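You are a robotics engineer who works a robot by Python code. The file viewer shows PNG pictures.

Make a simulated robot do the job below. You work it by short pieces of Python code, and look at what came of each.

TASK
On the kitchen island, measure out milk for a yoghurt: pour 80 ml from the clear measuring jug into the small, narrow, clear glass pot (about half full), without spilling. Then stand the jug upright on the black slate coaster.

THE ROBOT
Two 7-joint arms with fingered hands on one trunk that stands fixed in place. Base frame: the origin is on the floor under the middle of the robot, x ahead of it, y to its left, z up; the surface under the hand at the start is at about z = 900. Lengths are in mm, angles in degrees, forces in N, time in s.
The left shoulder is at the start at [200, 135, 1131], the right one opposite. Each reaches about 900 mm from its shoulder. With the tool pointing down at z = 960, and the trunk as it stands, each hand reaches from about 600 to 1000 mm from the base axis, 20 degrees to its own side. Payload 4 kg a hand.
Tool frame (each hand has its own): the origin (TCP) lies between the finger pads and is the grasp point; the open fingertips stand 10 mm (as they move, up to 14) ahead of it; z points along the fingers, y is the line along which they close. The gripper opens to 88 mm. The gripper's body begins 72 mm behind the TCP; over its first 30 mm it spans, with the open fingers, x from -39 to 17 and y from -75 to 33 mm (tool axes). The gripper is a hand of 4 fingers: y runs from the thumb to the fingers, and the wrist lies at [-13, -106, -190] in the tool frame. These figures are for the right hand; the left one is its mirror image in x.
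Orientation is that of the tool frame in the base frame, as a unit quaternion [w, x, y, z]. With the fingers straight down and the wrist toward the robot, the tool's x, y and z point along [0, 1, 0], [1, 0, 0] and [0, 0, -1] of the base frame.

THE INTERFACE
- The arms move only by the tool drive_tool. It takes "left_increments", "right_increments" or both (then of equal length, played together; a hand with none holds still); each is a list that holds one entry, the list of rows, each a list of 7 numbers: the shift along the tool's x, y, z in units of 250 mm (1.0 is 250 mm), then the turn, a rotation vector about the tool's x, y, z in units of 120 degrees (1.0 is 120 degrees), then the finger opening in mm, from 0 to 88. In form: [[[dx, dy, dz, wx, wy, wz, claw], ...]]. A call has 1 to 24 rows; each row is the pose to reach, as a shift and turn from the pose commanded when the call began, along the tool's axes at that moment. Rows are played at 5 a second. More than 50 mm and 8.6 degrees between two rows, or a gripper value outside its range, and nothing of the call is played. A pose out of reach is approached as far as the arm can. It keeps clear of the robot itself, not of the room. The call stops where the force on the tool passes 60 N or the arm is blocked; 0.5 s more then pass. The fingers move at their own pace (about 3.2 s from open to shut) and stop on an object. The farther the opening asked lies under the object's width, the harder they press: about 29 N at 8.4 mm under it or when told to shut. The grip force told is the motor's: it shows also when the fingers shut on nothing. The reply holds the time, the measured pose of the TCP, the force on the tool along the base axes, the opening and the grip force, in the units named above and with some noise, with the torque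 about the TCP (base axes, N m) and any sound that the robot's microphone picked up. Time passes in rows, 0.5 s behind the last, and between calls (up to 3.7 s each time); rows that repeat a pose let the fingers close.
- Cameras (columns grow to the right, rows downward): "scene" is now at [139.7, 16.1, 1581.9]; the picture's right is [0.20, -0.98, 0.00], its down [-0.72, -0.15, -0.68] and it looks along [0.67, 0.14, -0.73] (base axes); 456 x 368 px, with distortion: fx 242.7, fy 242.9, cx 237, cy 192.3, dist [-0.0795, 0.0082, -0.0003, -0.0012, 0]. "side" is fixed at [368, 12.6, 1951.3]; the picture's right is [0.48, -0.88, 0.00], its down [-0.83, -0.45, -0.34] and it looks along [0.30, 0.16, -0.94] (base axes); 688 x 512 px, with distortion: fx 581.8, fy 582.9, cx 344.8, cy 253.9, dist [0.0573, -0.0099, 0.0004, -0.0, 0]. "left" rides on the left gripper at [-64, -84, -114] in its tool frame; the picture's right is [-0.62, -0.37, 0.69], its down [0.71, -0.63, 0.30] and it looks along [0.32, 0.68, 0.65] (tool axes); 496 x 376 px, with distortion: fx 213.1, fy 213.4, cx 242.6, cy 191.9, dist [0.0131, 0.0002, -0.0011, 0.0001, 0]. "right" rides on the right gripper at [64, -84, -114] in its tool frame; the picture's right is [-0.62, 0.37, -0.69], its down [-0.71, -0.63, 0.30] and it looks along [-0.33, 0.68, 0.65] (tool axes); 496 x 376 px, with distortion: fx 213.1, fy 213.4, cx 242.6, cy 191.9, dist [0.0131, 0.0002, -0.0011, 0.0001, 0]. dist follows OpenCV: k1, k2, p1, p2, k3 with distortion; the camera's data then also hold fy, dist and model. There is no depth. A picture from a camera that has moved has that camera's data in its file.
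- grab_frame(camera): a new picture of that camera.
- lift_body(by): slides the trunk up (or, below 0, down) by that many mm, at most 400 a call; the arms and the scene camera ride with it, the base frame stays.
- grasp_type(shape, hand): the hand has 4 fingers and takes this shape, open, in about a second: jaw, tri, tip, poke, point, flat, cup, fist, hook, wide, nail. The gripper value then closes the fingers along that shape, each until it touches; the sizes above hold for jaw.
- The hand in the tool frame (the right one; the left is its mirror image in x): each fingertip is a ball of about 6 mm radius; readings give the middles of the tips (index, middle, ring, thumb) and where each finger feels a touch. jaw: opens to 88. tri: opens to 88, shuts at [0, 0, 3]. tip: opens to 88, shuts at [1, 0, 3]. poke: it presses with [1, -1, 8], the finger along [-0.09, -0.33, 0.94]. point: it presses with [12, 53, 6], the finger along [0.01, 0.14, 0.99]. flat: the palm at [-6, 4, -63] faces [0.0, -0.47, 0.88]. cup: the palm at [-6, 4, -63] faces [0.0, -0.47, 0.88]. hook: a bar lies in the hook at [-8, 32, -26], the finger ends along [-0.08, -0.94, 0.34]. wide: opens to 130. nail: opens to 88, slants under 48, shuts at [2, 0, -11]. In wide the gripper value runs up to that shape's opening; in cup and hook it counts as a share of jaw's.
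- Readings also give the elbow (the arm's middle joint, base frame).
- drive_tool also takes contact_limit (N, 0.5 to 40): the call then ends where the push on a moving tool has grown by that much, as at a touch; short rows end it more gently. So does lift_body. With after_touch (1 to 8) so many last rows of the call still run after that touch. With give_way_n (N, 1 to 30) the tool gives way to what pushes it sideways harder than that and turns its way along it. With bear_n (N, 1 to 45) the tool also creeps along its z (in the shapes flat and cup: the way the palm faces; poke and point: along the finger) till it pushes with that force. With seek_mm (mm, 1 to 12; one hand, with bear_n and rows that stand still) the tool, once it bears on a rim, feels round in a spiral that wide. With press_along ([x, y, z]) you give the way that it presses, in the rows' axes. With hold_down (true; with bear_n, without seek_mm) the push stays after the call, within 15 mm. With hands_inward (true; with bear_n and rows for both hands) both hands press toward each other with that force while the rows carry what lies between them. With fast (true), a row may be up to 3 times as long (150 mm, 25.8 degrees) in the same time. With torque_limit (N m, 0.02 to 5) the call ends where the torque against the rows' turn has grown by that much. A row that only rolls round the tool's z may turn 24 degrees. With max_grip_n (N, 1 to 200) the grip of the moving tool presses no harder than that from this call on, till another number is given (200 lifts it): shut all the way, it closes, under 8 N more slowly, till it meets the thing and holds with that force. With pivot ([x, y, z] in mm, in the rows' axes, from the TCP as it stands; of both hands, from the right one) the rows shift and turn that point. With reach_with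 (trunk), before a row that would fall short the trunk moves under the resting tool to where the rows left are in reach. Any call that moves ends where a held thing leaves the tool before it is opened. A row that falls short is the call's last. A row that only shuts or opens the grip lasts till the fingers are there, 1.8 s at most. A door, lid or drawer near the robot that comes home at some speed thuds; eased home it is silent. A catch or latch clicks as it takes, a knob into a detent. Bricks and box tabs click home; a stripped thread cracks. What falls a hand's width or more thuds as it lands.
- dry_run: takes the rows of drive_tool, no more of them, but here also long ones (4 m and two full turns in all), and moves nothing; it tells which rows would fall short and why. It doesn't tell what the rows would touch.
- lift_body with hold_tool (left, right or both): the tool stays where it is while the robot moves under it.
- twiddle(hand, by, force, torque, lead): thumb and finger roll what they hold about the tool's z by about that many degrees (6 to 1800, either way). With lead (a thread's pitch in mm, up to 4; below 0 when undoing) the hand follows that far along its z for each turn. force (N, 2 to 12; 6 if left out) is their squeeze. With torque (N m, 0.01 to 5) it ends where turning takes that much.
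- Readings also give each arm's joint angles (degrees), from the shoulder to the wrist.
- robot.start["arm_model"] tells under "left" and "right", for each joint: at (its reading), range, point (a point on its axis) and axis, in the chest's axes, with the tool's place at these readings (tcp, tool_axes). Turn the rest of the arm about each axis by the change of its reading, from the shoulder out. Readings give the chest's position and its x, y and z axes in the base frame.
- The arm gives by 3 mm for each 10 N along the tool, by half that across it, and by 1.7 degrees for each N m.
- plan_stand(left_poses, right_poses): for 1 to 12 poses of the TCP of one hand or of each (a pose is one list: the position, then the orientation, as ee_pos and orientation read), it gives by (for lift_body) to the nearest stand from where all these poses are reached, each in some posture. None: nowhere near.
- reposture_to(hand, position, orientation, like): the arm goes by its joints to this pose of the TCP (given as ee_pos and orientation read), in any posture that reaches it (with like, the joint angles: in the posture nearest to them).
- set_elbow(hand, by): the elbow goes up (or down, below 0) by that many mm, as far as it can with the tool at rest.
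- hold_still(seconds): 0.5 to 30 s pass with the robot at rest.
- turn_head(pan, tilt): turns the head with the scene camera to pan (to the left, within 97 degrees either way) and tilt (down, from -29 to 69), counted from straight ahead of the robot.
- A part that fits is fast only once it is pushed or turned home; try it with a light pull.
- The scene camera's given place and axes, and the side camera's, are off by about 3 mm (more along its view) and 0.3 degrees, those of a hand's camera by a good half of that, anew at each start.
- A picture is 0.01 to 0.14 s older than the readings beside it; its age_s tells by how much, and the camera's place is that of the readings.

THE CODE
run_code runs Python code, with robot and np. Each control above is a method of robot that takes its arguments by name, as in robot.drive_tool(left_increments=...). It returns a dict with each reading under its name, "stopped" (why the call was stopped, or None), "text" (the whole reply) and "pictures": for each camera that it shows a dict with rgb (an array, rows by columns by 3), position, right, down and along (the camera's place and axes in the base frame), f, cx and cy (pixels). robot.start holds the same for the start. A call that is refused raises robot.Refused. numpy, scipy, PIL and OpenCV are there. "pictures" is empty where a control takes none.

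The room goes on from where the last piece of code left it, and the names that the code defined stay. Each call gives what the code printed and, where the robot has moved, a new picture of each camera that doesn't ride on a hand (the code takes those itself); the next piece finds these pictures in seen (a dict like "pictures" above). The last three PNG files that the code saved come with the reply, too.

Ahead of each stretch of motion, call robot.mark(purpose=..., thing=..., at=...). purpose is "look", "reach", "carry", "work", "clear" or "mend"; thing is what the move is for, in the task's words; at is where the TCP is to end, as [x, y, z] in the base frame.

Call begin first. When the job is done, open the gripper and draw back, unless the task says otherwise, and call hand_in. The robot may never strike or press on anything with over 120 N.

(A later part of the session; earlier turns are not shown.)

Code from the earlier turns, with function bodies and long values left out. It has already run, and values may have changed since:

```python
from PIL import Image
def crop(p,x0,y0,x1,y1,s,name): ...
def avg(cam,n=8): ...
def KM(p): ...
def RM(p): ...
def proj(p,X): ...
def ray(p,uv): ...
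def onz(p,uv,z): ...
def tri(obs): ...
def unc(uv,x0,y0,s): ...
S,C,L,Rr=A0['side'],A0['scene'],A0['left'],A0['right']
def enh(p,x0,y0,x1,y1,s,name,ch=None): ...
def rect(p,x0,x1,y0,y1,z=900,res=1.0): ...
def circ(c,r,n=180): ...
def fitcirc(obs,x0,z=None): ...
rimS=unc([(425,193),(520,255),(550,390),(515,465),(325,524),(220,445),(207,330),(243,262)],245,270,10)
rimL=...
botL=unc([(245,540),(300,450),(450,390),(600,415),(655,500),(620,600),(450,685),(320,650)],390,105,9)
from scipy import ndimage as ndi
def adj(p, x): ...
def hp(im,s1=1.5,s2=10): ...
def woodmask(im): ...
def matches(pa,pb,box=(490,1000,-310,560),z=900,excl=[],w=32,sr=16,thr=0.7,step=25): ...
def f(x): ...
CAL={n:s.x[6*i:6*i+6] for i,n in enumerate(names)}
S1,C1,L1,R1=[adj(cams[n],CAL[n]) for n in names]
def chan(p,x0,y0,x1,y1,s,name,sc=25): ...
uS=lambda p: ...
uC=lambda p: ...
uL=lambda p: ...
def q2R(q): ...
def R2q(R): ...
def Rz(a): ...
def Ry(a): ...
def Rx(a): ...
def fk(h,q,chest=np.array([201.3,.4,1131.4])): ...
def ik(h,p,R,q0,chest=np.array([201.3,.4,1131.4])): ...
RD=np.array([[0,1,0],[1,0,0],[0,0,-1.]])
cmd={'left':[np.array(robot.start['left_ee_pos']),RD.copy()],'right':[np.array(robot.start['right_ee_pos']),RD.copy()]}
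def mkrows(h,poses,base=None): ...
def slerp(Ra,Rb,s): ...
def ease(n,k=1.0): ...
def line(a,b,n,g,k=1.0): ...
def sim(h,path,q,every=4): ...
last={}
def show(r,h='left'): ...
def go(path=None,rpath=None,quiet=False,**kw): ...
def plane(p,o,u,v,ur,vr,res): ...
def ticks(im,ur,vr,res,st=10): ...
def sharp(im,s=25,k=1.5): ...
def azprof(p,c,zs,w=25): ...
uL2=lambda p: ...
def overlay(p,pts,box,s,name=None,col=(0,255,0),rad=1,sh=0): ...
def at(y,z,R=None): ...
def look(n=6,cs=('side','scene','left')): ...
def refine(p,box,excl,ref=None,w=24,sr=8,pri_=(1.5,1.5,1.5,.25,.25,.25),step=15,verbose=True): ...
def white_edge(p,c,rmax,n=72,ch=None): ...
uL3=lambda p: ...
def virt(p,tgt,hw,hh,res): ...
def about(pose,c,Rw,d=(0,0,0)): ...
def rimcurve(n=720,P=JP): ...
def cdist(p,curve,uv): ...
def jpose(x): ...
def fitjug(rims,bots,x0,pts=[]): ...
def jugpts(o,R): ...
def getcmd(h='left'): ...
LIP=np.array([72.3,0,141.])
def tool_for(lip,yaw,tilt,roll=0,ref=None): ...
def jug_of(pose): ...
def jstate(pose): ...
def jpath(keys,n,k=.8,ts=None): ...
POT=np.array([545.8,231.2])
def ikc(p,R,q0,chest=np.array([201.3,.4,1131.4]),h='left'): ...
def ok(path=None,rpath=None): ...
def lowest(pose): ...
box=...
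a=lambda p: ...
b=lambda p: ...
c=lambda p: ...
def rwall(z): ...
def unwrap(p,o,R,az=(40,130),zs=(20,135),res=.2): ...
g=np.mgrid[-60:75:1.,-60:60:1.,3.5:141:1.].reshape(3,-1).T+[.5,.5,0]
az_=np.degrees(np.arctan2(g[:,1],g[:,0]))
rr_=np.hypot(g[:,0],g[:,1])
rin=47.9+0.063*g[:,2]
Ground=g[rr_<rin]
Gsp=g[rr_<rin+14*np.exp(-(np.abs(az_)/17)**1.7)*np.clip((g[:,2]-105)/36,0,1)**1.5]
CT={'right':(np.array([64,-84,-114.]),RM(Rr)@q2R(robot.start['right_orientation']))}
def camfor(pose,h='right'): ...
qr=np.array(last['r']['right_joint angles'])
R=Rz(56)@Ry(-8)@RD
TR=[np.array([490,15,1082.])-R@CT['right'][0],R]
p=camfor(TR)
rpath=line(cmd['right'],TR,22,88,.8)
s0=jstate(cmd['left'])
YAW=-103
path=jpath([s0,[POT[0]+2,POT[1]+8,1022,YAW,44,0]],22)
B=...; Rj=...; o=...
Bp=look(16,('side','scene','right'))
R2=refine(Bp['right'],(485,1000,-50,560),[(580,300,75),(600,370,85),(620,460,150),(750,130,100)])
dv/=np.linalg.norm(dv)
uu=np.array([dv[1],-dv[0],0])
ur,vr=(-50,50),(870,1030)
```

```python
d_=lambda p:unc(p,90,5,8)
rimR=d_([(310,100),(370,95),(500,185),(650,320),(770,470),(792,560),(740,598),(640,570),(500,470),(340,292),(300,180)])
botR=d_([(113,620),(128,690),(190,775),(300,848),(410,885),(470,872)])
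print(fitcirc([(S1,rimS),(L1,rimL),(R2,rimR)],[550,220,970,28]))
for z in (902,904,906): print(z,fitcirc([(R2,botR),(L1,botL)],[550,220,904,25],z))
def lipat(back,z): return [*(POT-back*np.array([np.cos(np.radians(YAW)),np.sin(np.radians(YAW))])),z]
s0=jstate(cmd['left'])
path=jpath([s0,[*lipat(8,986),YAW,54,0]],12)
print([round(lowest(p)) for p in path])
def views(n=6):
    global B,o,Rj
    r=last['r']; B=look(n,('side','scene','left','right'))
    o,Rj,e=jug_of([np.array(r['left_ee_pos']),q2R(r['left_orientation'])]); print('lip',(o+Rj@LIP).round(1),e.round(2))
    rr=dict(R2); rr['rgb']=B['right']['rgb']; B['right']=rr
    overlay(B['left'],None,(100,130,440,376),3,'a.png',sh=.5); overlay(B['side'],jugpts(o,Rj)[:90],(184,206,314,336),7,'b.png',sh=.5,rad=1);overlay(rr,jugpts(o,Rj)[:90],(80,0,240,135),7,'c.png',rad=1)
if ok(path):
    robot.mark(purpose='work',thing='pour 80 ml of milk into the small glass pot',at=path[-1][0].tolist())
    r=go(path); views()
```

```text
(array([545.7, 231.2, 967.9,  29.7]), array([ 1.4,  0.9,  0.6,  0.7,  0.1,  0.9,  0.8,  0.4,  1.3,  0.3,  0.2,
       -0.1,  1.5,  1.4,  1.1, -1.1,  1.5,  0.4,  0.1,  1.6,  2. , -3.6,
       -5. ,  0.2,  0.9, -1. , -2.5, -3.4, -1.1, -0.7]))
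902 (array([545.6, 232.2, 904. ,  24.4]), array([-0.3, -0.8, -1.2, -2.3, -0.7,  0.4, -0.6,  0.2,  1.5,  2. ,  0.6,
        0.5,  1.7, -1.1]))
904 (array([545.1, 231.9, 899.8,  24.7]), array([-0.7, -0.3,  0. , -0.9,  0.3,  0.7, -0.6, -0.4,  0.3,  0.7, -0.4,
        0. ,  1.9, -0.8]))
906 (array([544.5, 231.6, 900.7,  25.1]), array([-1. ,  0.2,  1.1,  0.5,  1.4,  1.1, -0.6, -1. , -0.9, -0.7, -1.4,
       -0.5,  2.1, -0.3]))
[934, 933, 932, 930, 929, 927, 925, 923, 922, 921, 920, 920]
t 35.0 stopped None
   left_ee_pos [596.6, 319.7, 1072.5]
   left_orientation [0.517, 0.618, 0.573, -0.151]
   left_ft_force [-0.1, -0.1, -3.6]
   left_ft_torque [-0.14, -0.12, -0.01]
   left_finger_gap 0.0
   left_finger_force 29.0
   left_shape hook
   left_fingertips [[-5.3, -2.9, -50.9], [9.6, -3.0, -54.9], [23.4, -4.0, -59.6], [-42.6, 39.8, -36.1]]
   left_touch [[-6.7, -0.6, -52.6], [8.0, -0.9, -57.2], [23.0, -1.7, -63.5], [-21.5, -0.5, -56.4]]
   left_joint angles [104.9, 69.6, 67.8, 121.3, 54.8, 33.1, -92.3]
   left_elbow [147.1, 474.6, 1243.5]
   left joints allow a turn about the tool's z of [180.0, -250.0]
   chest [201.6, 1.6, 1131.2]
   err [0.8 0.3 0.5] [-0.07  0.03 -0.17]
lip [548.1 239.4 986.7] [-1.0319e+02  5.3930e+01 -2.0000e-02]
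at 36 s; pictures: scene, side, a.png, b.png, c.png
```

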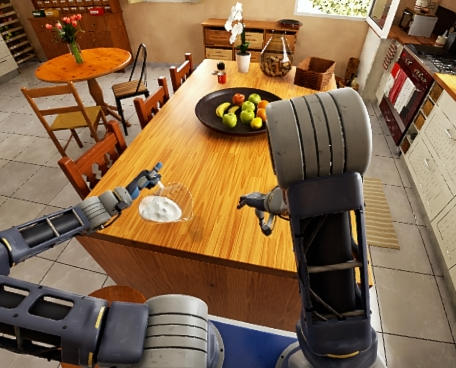

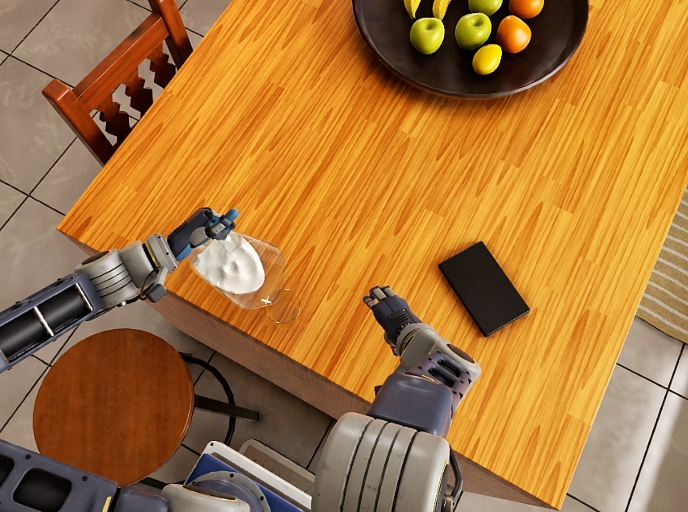

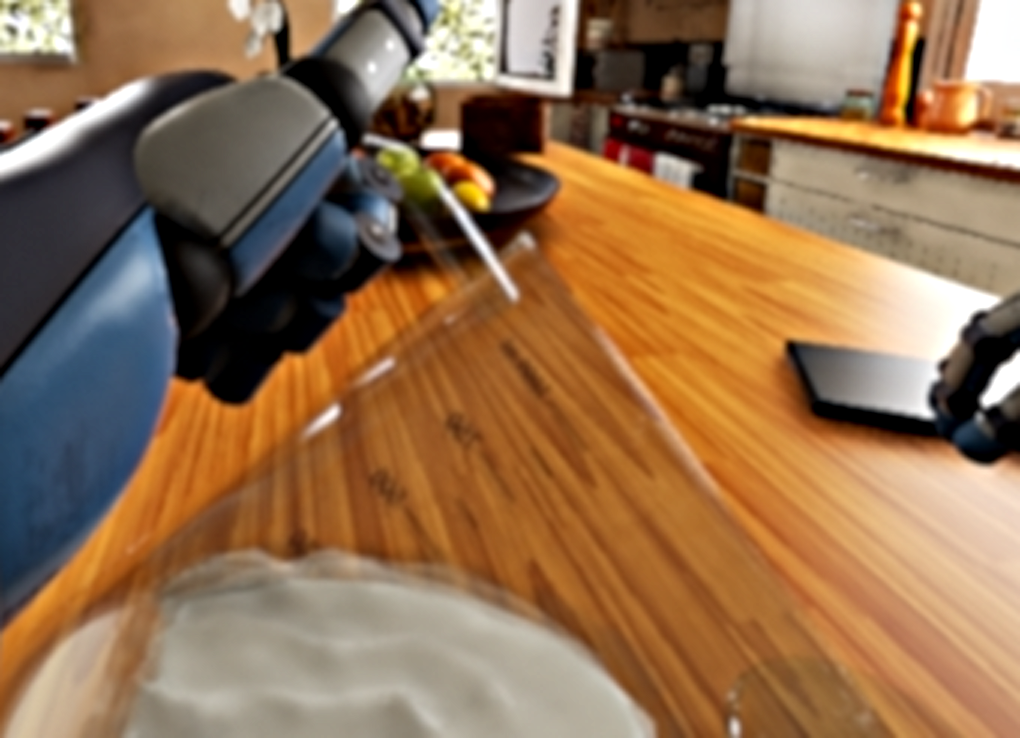

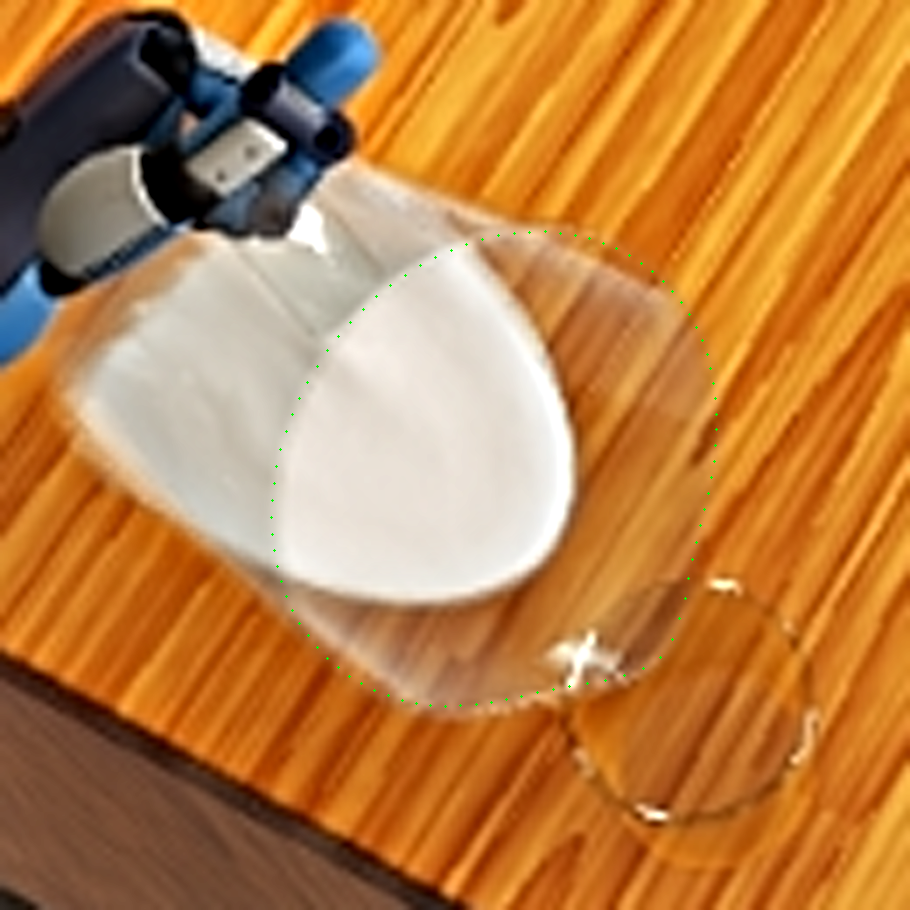

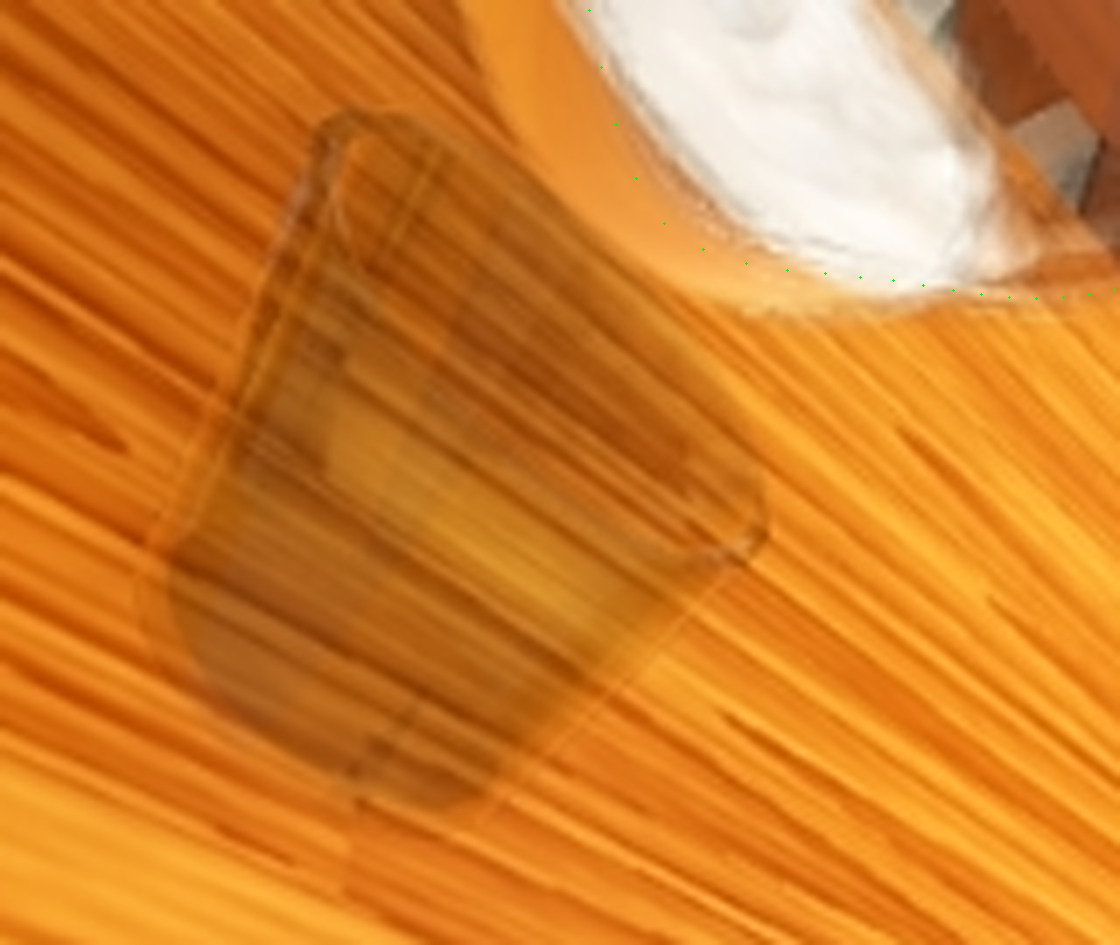

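```python
import time
t0=time.time(); views(1); print(time.time()-t0)
pts=np.array([o+Rj@[47.9+.063*z,0,z] for z in (80,90,100,110,120,130,141)])
overlay(B['side'],np.vstack([pts,o+Rj@LIP]),(184,206,314,336),7,'b.png',sh=.5,rad=2);
overlay(B['right'],np.vstack([pts,o+Rj@LIP]),(80,0,280,135),6,'c.png',rad=2,sh=.5);
overlay(B['scene'],np.vstack([pts,o+Rj@LIP]),(129,165,215,250),11,'a.png',rad=2,sh=.5);
```

```text
lip [548.1 239.4 986.7] [-1.0319e+02  5.3930e+01 -2.0000e-02]
78.30865025520325
at 40 s; pictures: b.png, c.png, a.png
```

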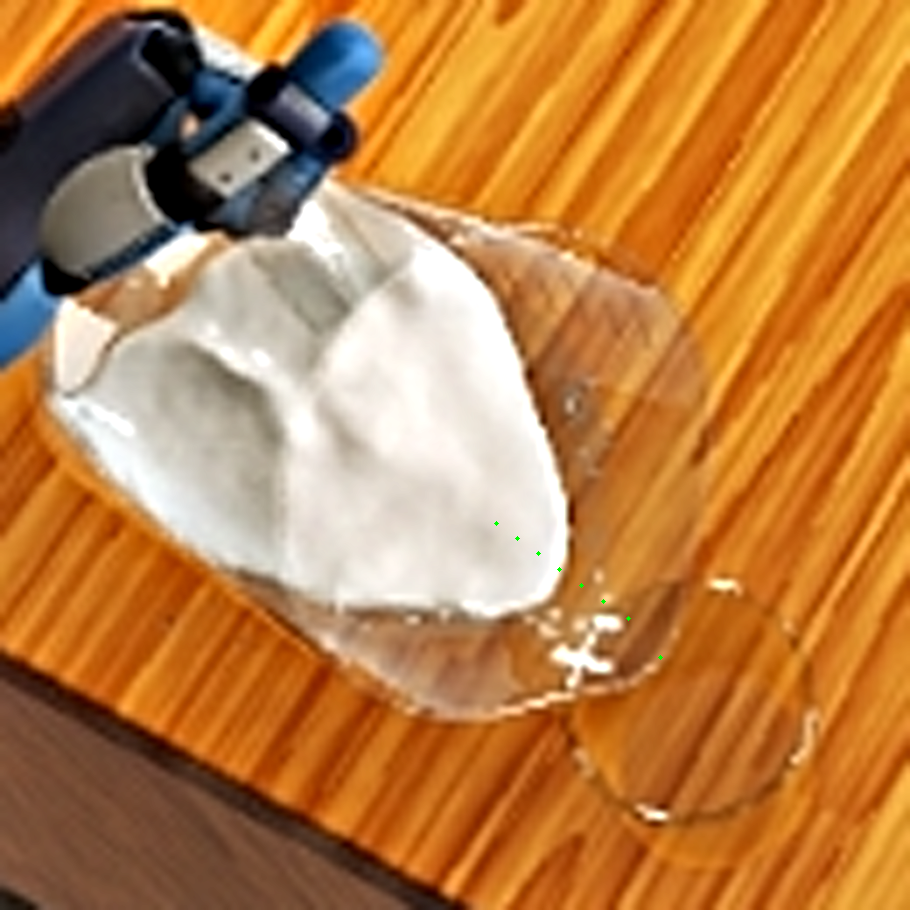

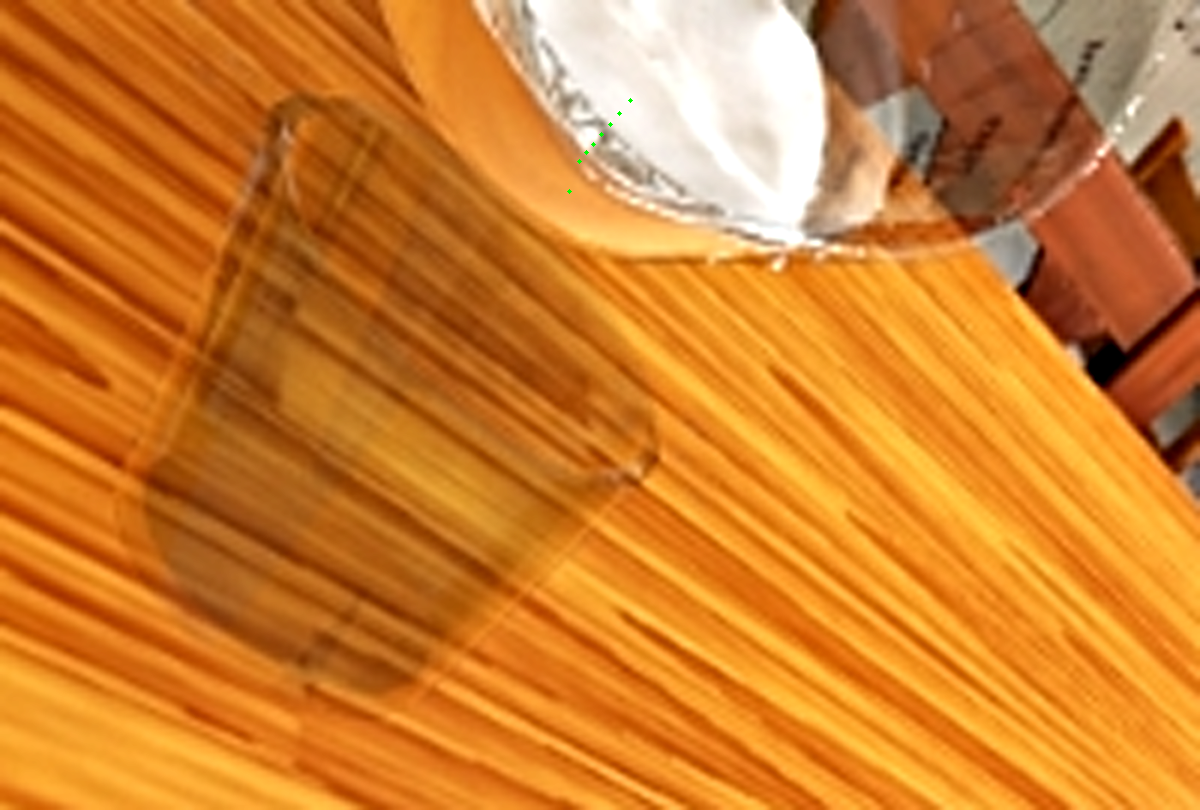

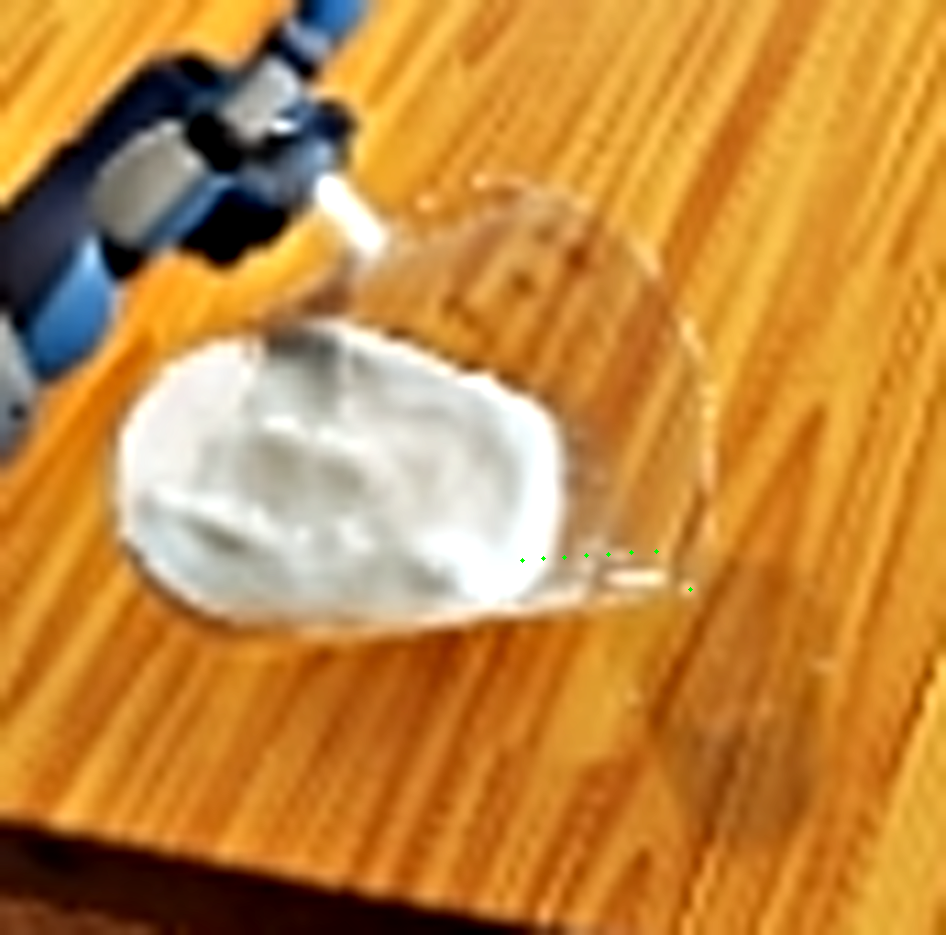

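```python
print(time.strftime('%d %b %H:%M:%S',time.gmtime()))
def pourto(tilt,n,back=6,z=983,hold=0,k=.5):
    s0=jstate(cmd['left']); path=jpath([s0,[*lipat(back,z),YAW,tilt,0]],n,k); path+=[path[-1]]*hold
    robot.mark(purpose='work',thing='pour 80 ml of milk into the small glass pot',at=path[-1][0].tolist())
    r=go(path,quiet=True)
    s=jstate([np.array(r['left_ee_pos']),q2R(r['left_orientation'])]); print('t',r['t'],r['stopped'],s.round(2).tolist(),r.get('left_mean force'),[ (k_,r[k_]) for k_ in r if 'reach' in k_ or 'sound' in k_])
    return r
def snap(c):
    p=adj(robot.grab_frame(camera=c)['pictures'][c],CAL[c])
    if c=='right': q=dict(R2); q['rgb']=p['rgb']; return q
    return p
def two():
    global Fr,Fs
    Fr=snap('right'); Fs=snap('side')
    overlay(Fr,None,(80,0,240,135),7,'a.png'); overlay(Fs,None,(184,206,324,346),6,'b.png')
r=pourto(57.5,6,hold=2); two()
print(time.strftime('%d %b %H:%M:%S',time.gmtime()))
```

```text
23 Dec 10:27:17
t 41.2 None [547.56, 238.7, 983.28, -102.87, 57.51, 0.2] [-0.38, 0.14, -4.31] []
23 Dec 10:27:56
at 41 s; pictures: scene, side, a.png, b.png
```

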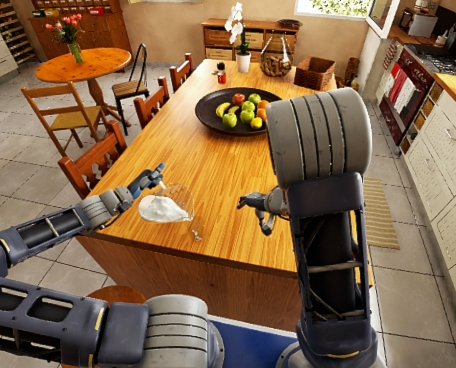

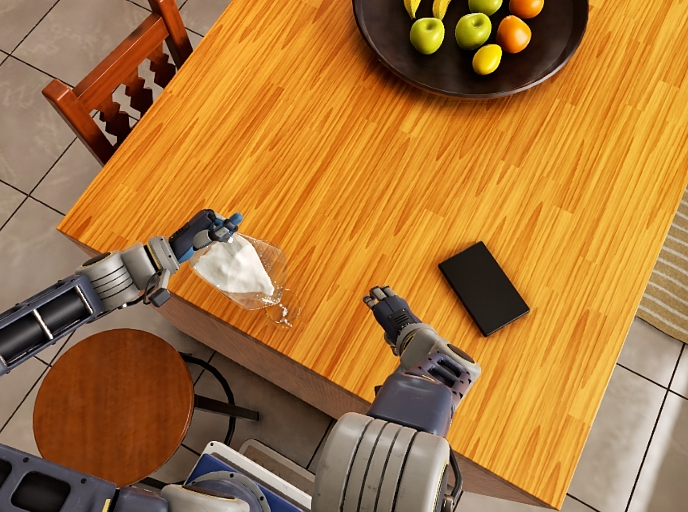

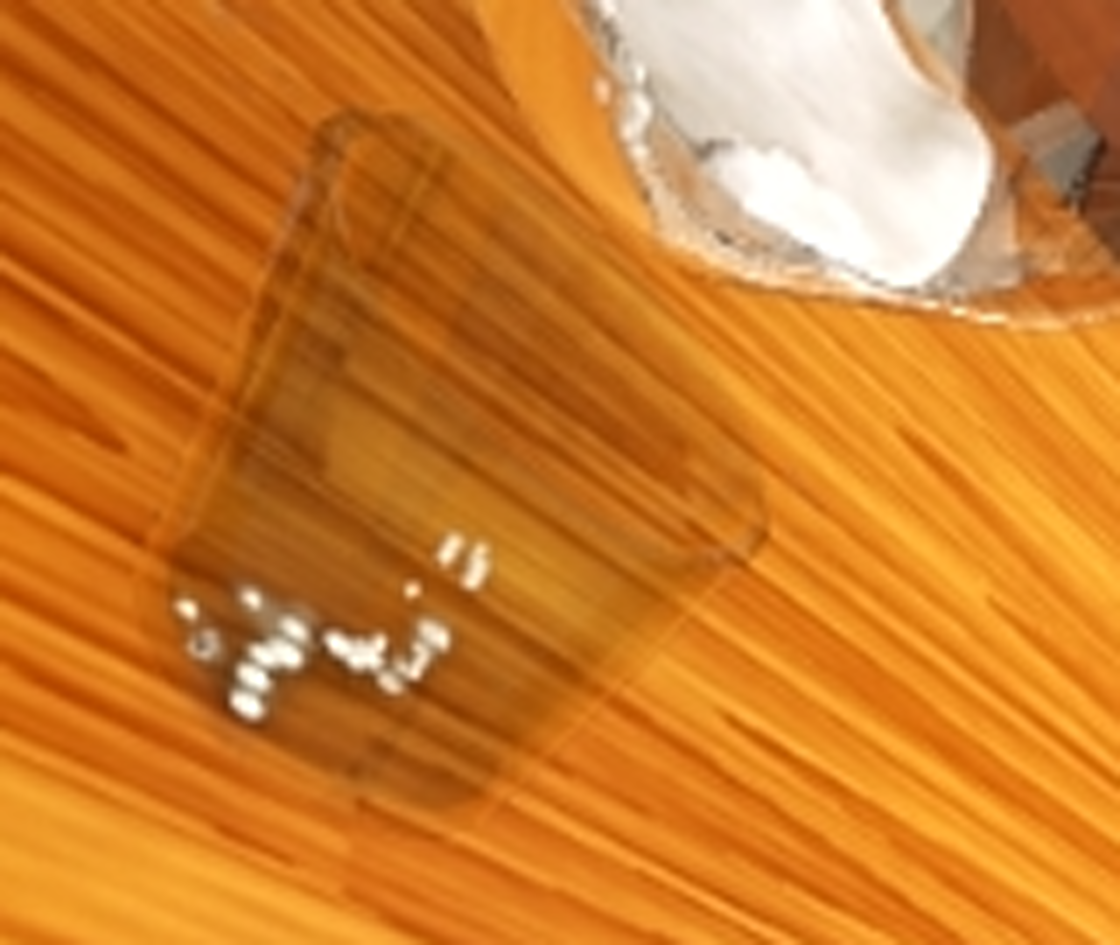

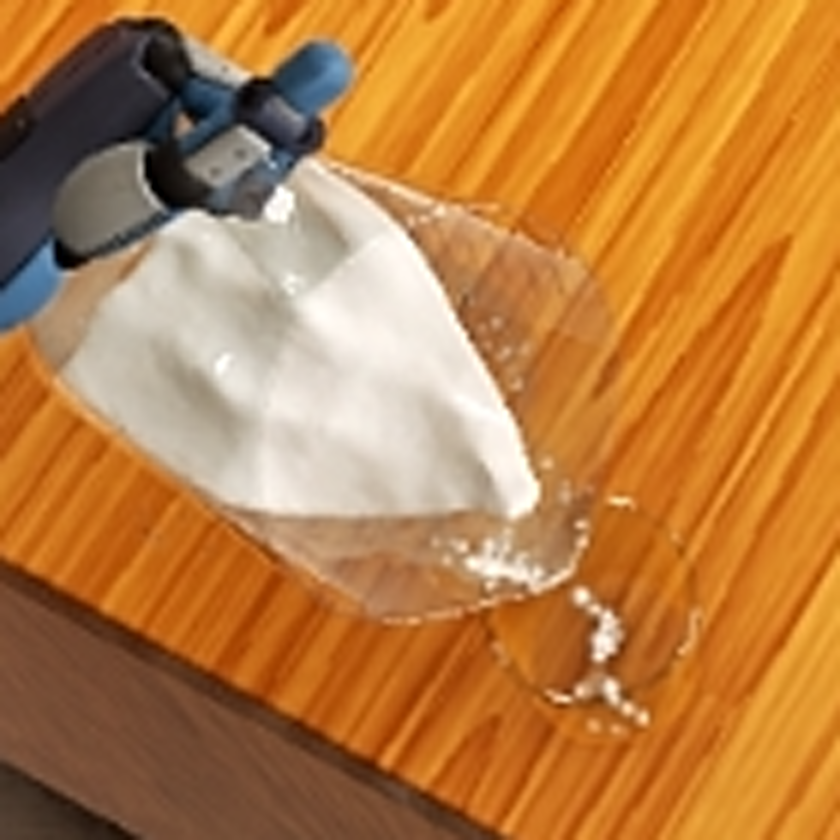

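```python
r=pourto(59.3,5,hold=3); two()
```

```text
t 42.9 None [545.38, 237.2, 984.24, -103.06, 59.24, 0.06] [0.11, 0.01, -3.86] []
at 43 s; pictures: scene, side, a.png, b.png
```

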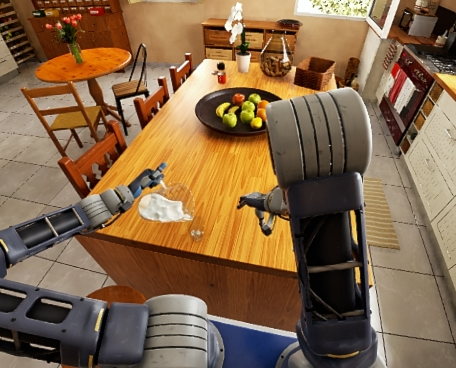

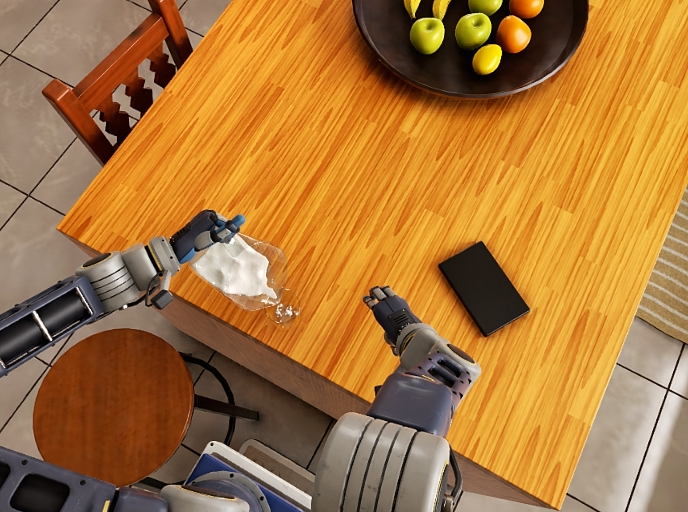

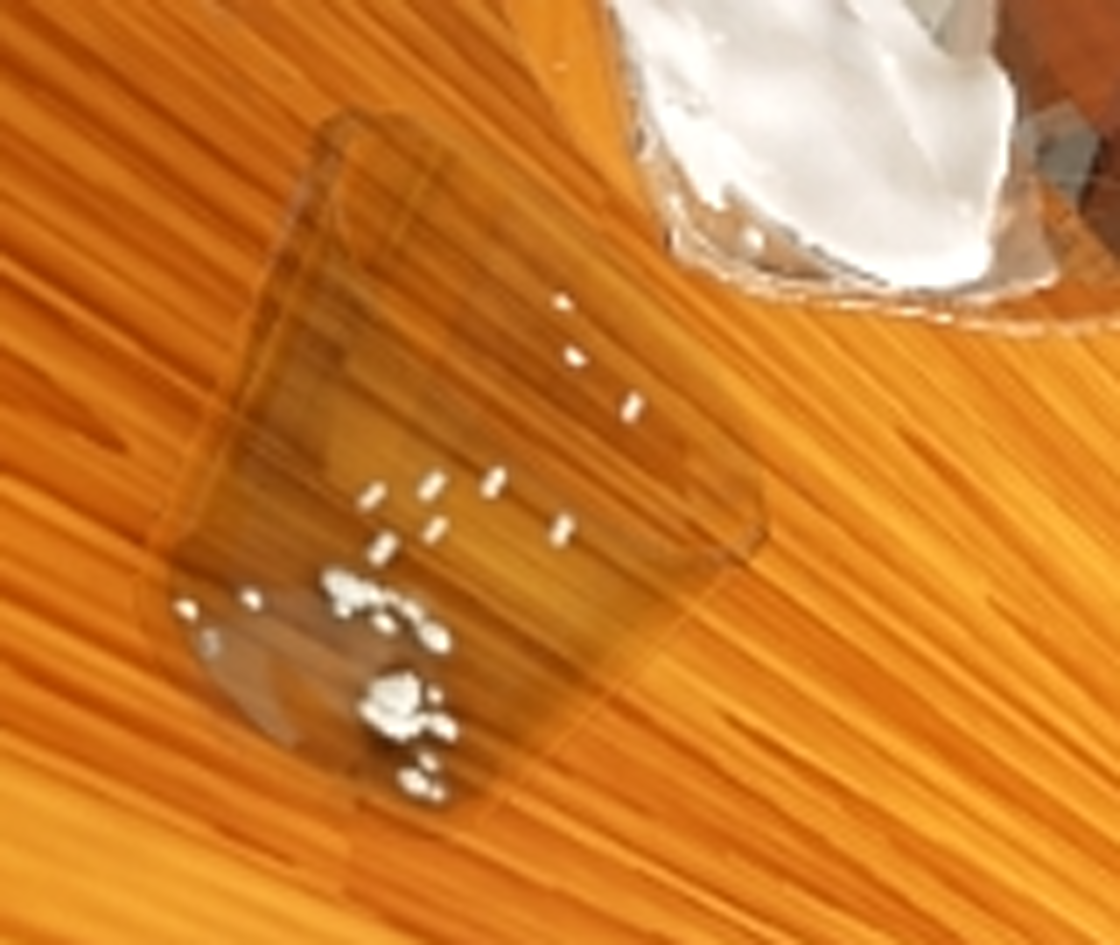

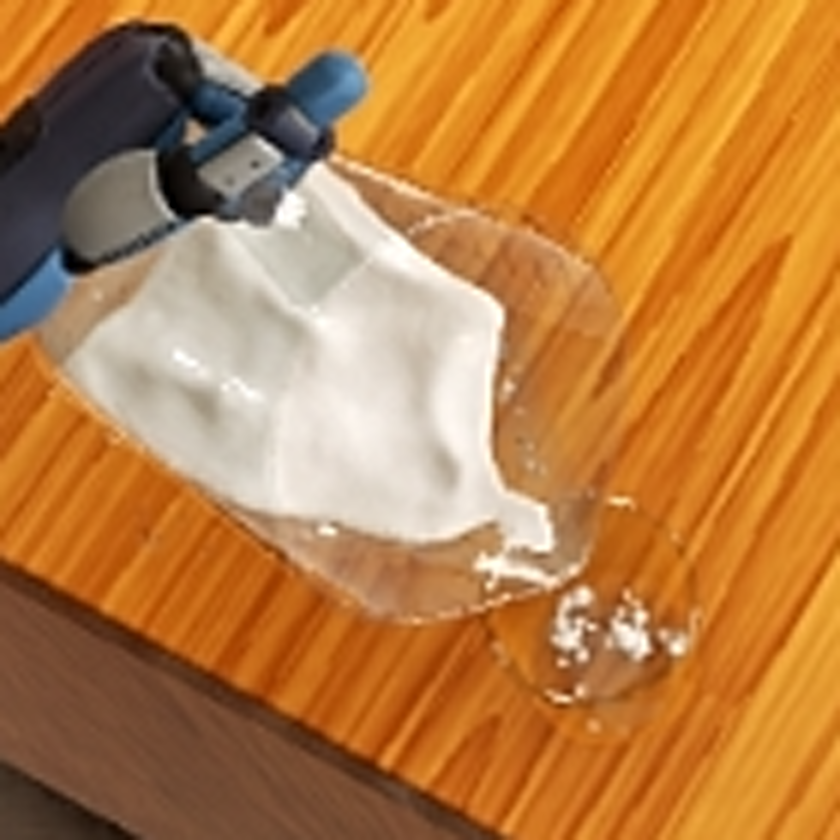

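```python
r=pourto(61.5,4,z=981,hold=2); two()
```

```text
t 44.3 None [546.46, 236.23, 982.26, -103.29, 61.24, -0.31] [-0.25, 0.15, -4.44] []
at 44 s; pictures: scene, side, a.png, b.png
```

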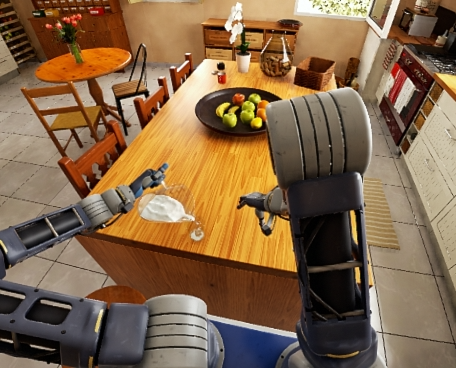

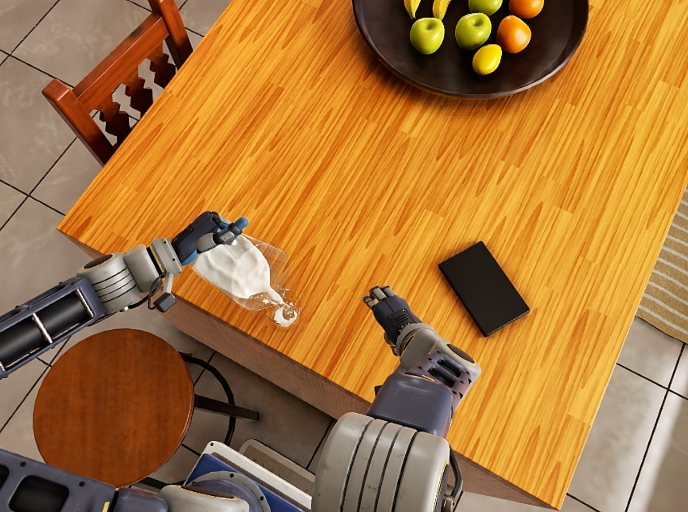

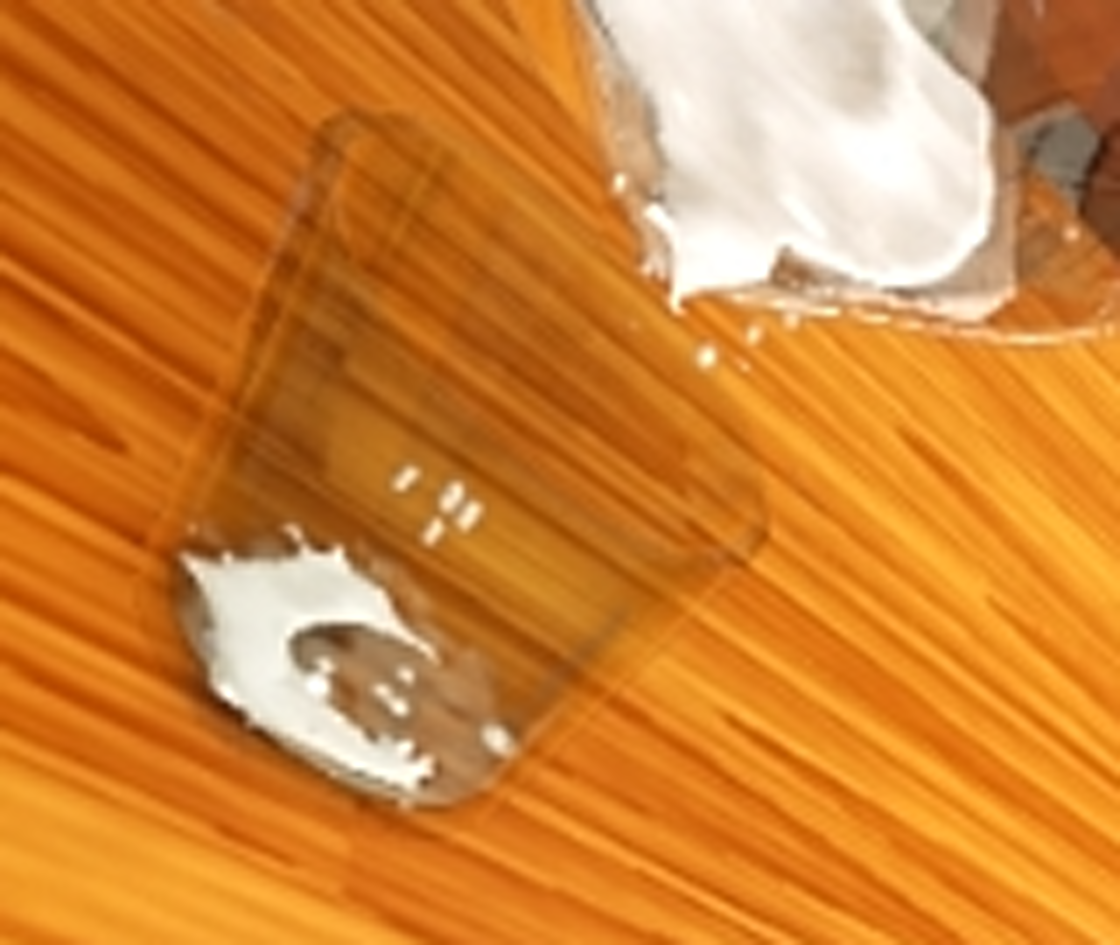

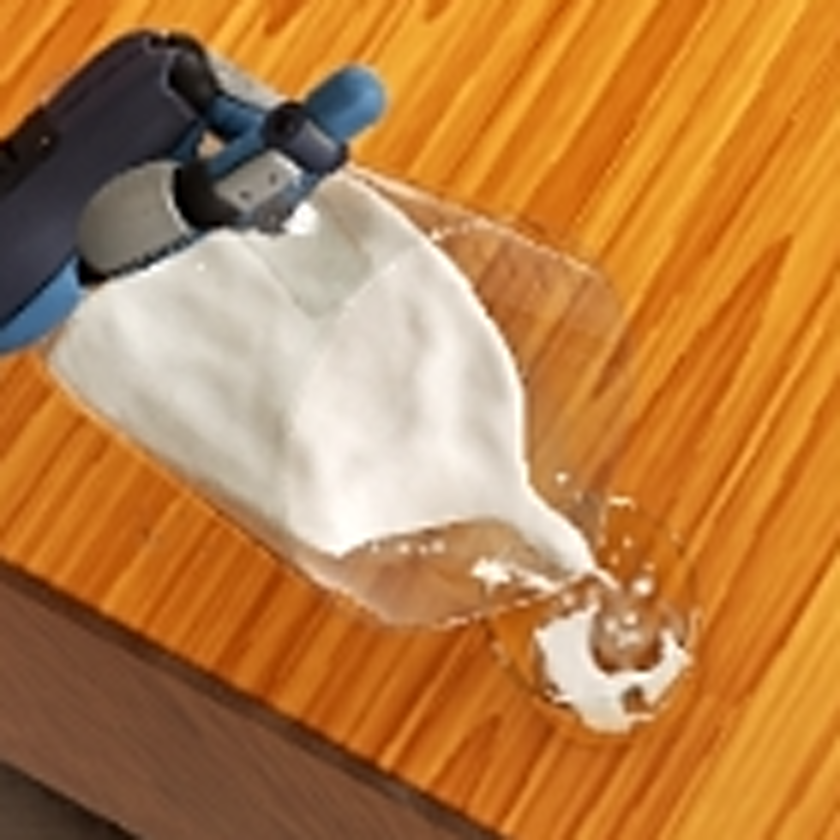

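```python
PC=np.array([545.4,231.6]); ZB=904.0
def rpot(z): return 24.7+(28.5-24.7)*(z-ZB)/64
def vol(z): return np.pi*(z-ZB)*(rpot(ZB)**2+rpot(ZB)*rpot(z)+rpot(z)**2)/3/1000
from scipy.optimize import brentq
def zof(v): return brentq(lambda z:vol(z)-v,ZB,990)
def levels(name='c.png'):
    pts=np.vstack([circ((*PC,zof(v)),rpot(zof(v)),60) for v in (20,40,60,80)])
    overlay(Fr,pts,(90,20,200,130),9,name,rad=1)
r=pourto(63.5,4,z=980,hold=3); two(); levels()
```

```text
t 45.9 None [547.21, 238.88, 980.19, -103.25, 63.33, -0.3] [-0.23, 0.29, -3.81] []
at 46 s; pictures: scene, side, a.png, b.png, c.png
```

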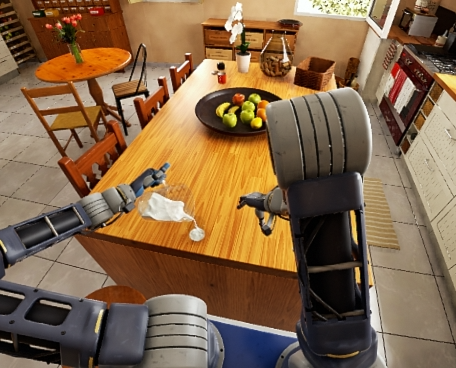

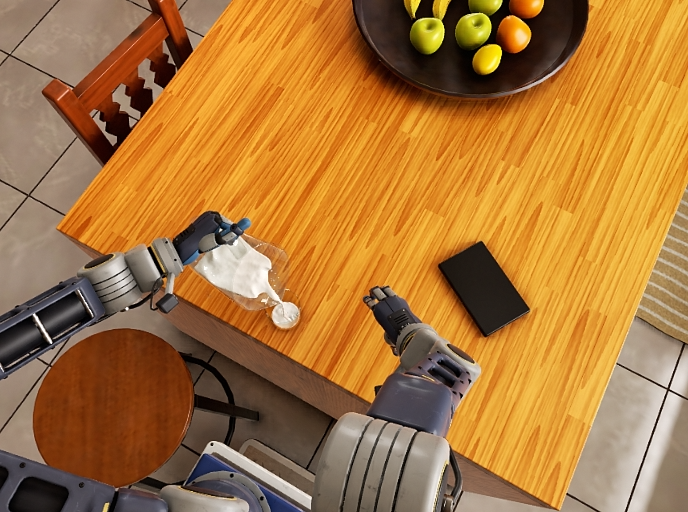

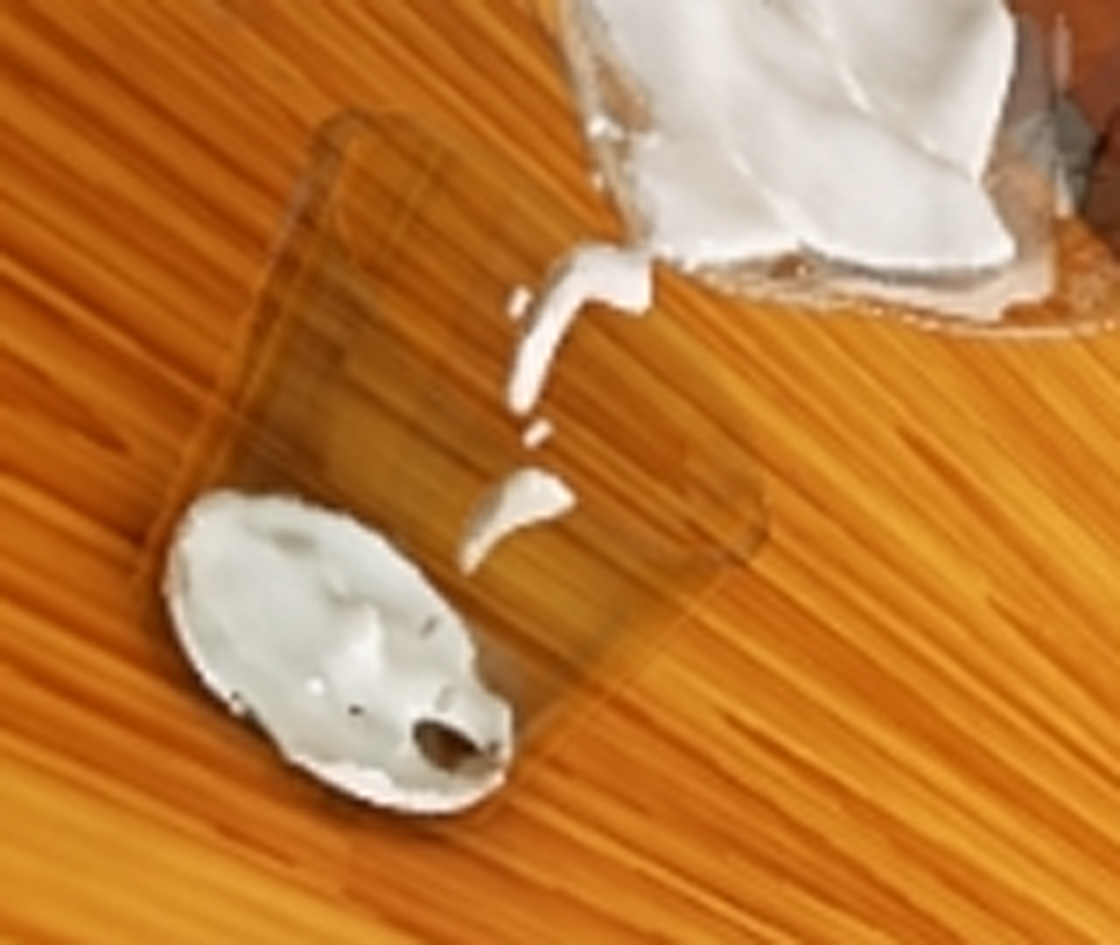

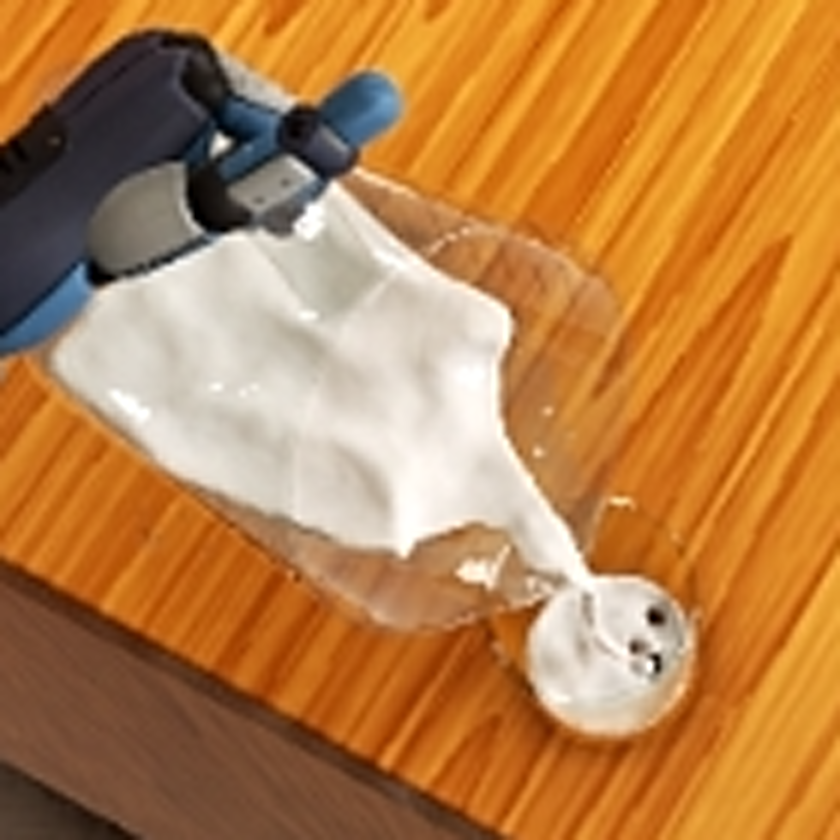

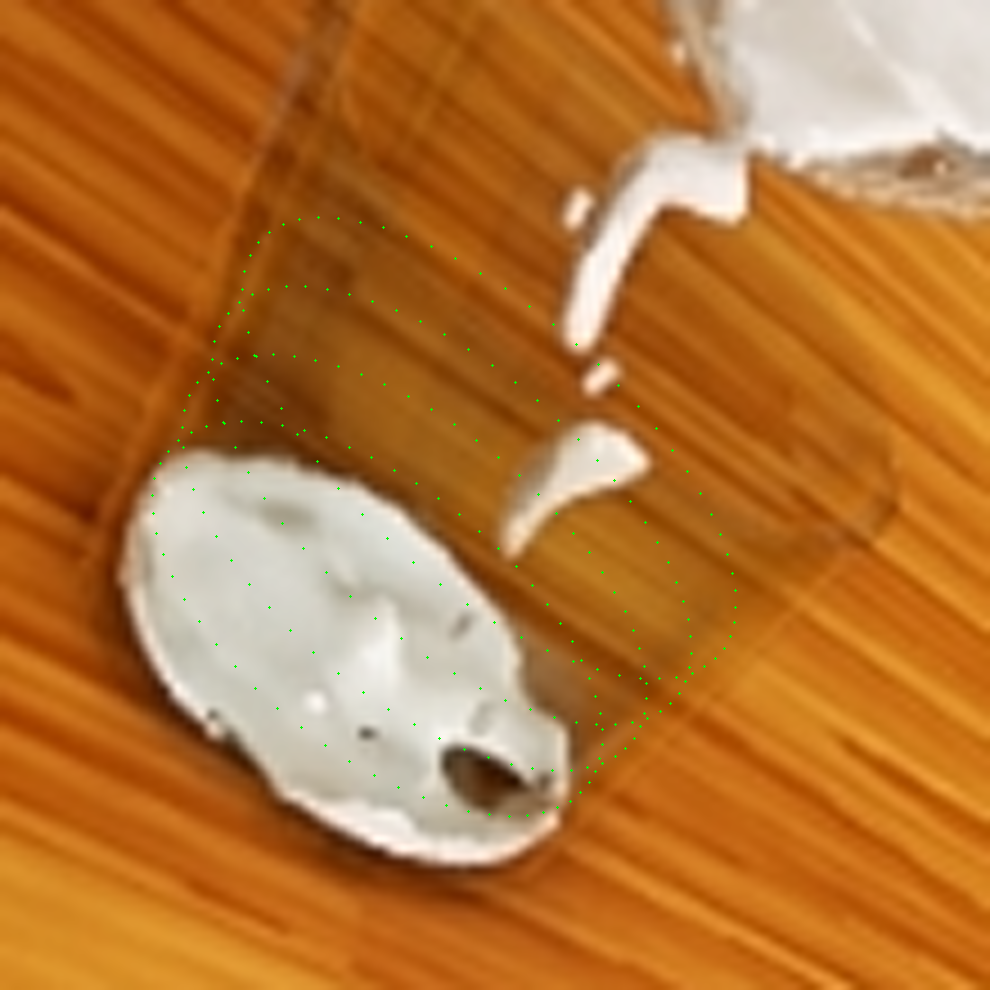

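```python
def level(p,verbose=True):
    im=p['rgb'].astype(float); w=im[...,2]
    a0=np.arctan2(*(PC-p['position'][:2])[::-1]); zs=np.arange(904,968,.2); out=[]
    for da in np.arange(-60,61,6):
        a=a0+np.radians(da); X=np.c_[PC[0]+rpot(zs)*np.cos(a),PC[1]+rpot(zs)*np.sin(a),zs]; u=proj(p,X)
        v=ndi.map_coordinates(w/(im[...,0]+1),[u[:,1],u[:,0]],order=1); bl=ndi.map_coordinates(w,[u[:,1],u[:,0]],order=1)
        wh=bl>105; lab,n=ndi.label(ndi.binary_closing(wh,np.ones(15))|wh)
        if n==0: continue
        k=np.argmax(np.bincount(lab)[1:])+1; out.append(zs[lab==k].max())
    out=np.array(out); m=np.median(out); z=out[np.abs(out-m)<5].mean()
    if verbose: print('level %.1f  vol %.1f'%(z,vol(z)),out.round(0).tolist())
    return z
level(Fr)
r=pourto(65.2,11,z=980,hold=0,k=0); two(); levels(); level(Fr)
```

```text
level 908.2  vol 8.2 [907.0, 906.0, 904.0, 904.0, 907.0, 939.0, 939.0, 937.0, 943.0, 909.0, 968.0, 910.0, 910.0, 910.0, 909.0, 909.0, 909.0, 909.0, 908.0, 908.0]
t 48.4 None [547.34, 236.46, 980.51, -103.43, 65.0, -0.5] None []
level 915.7  vol 23.0 [913.0, 913.0, 913.0, 913.0, 913.0, 913.0, 963.0, 914.0, 914.0, 915.0, 916.0, 916.0, 917.0, 918.0, 918.0, 918.0, 918.0, 918.0, 918.0, 918.0, 918.0]
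at 48 s; pictures: scene, side, a.png, b.png, c.png
```

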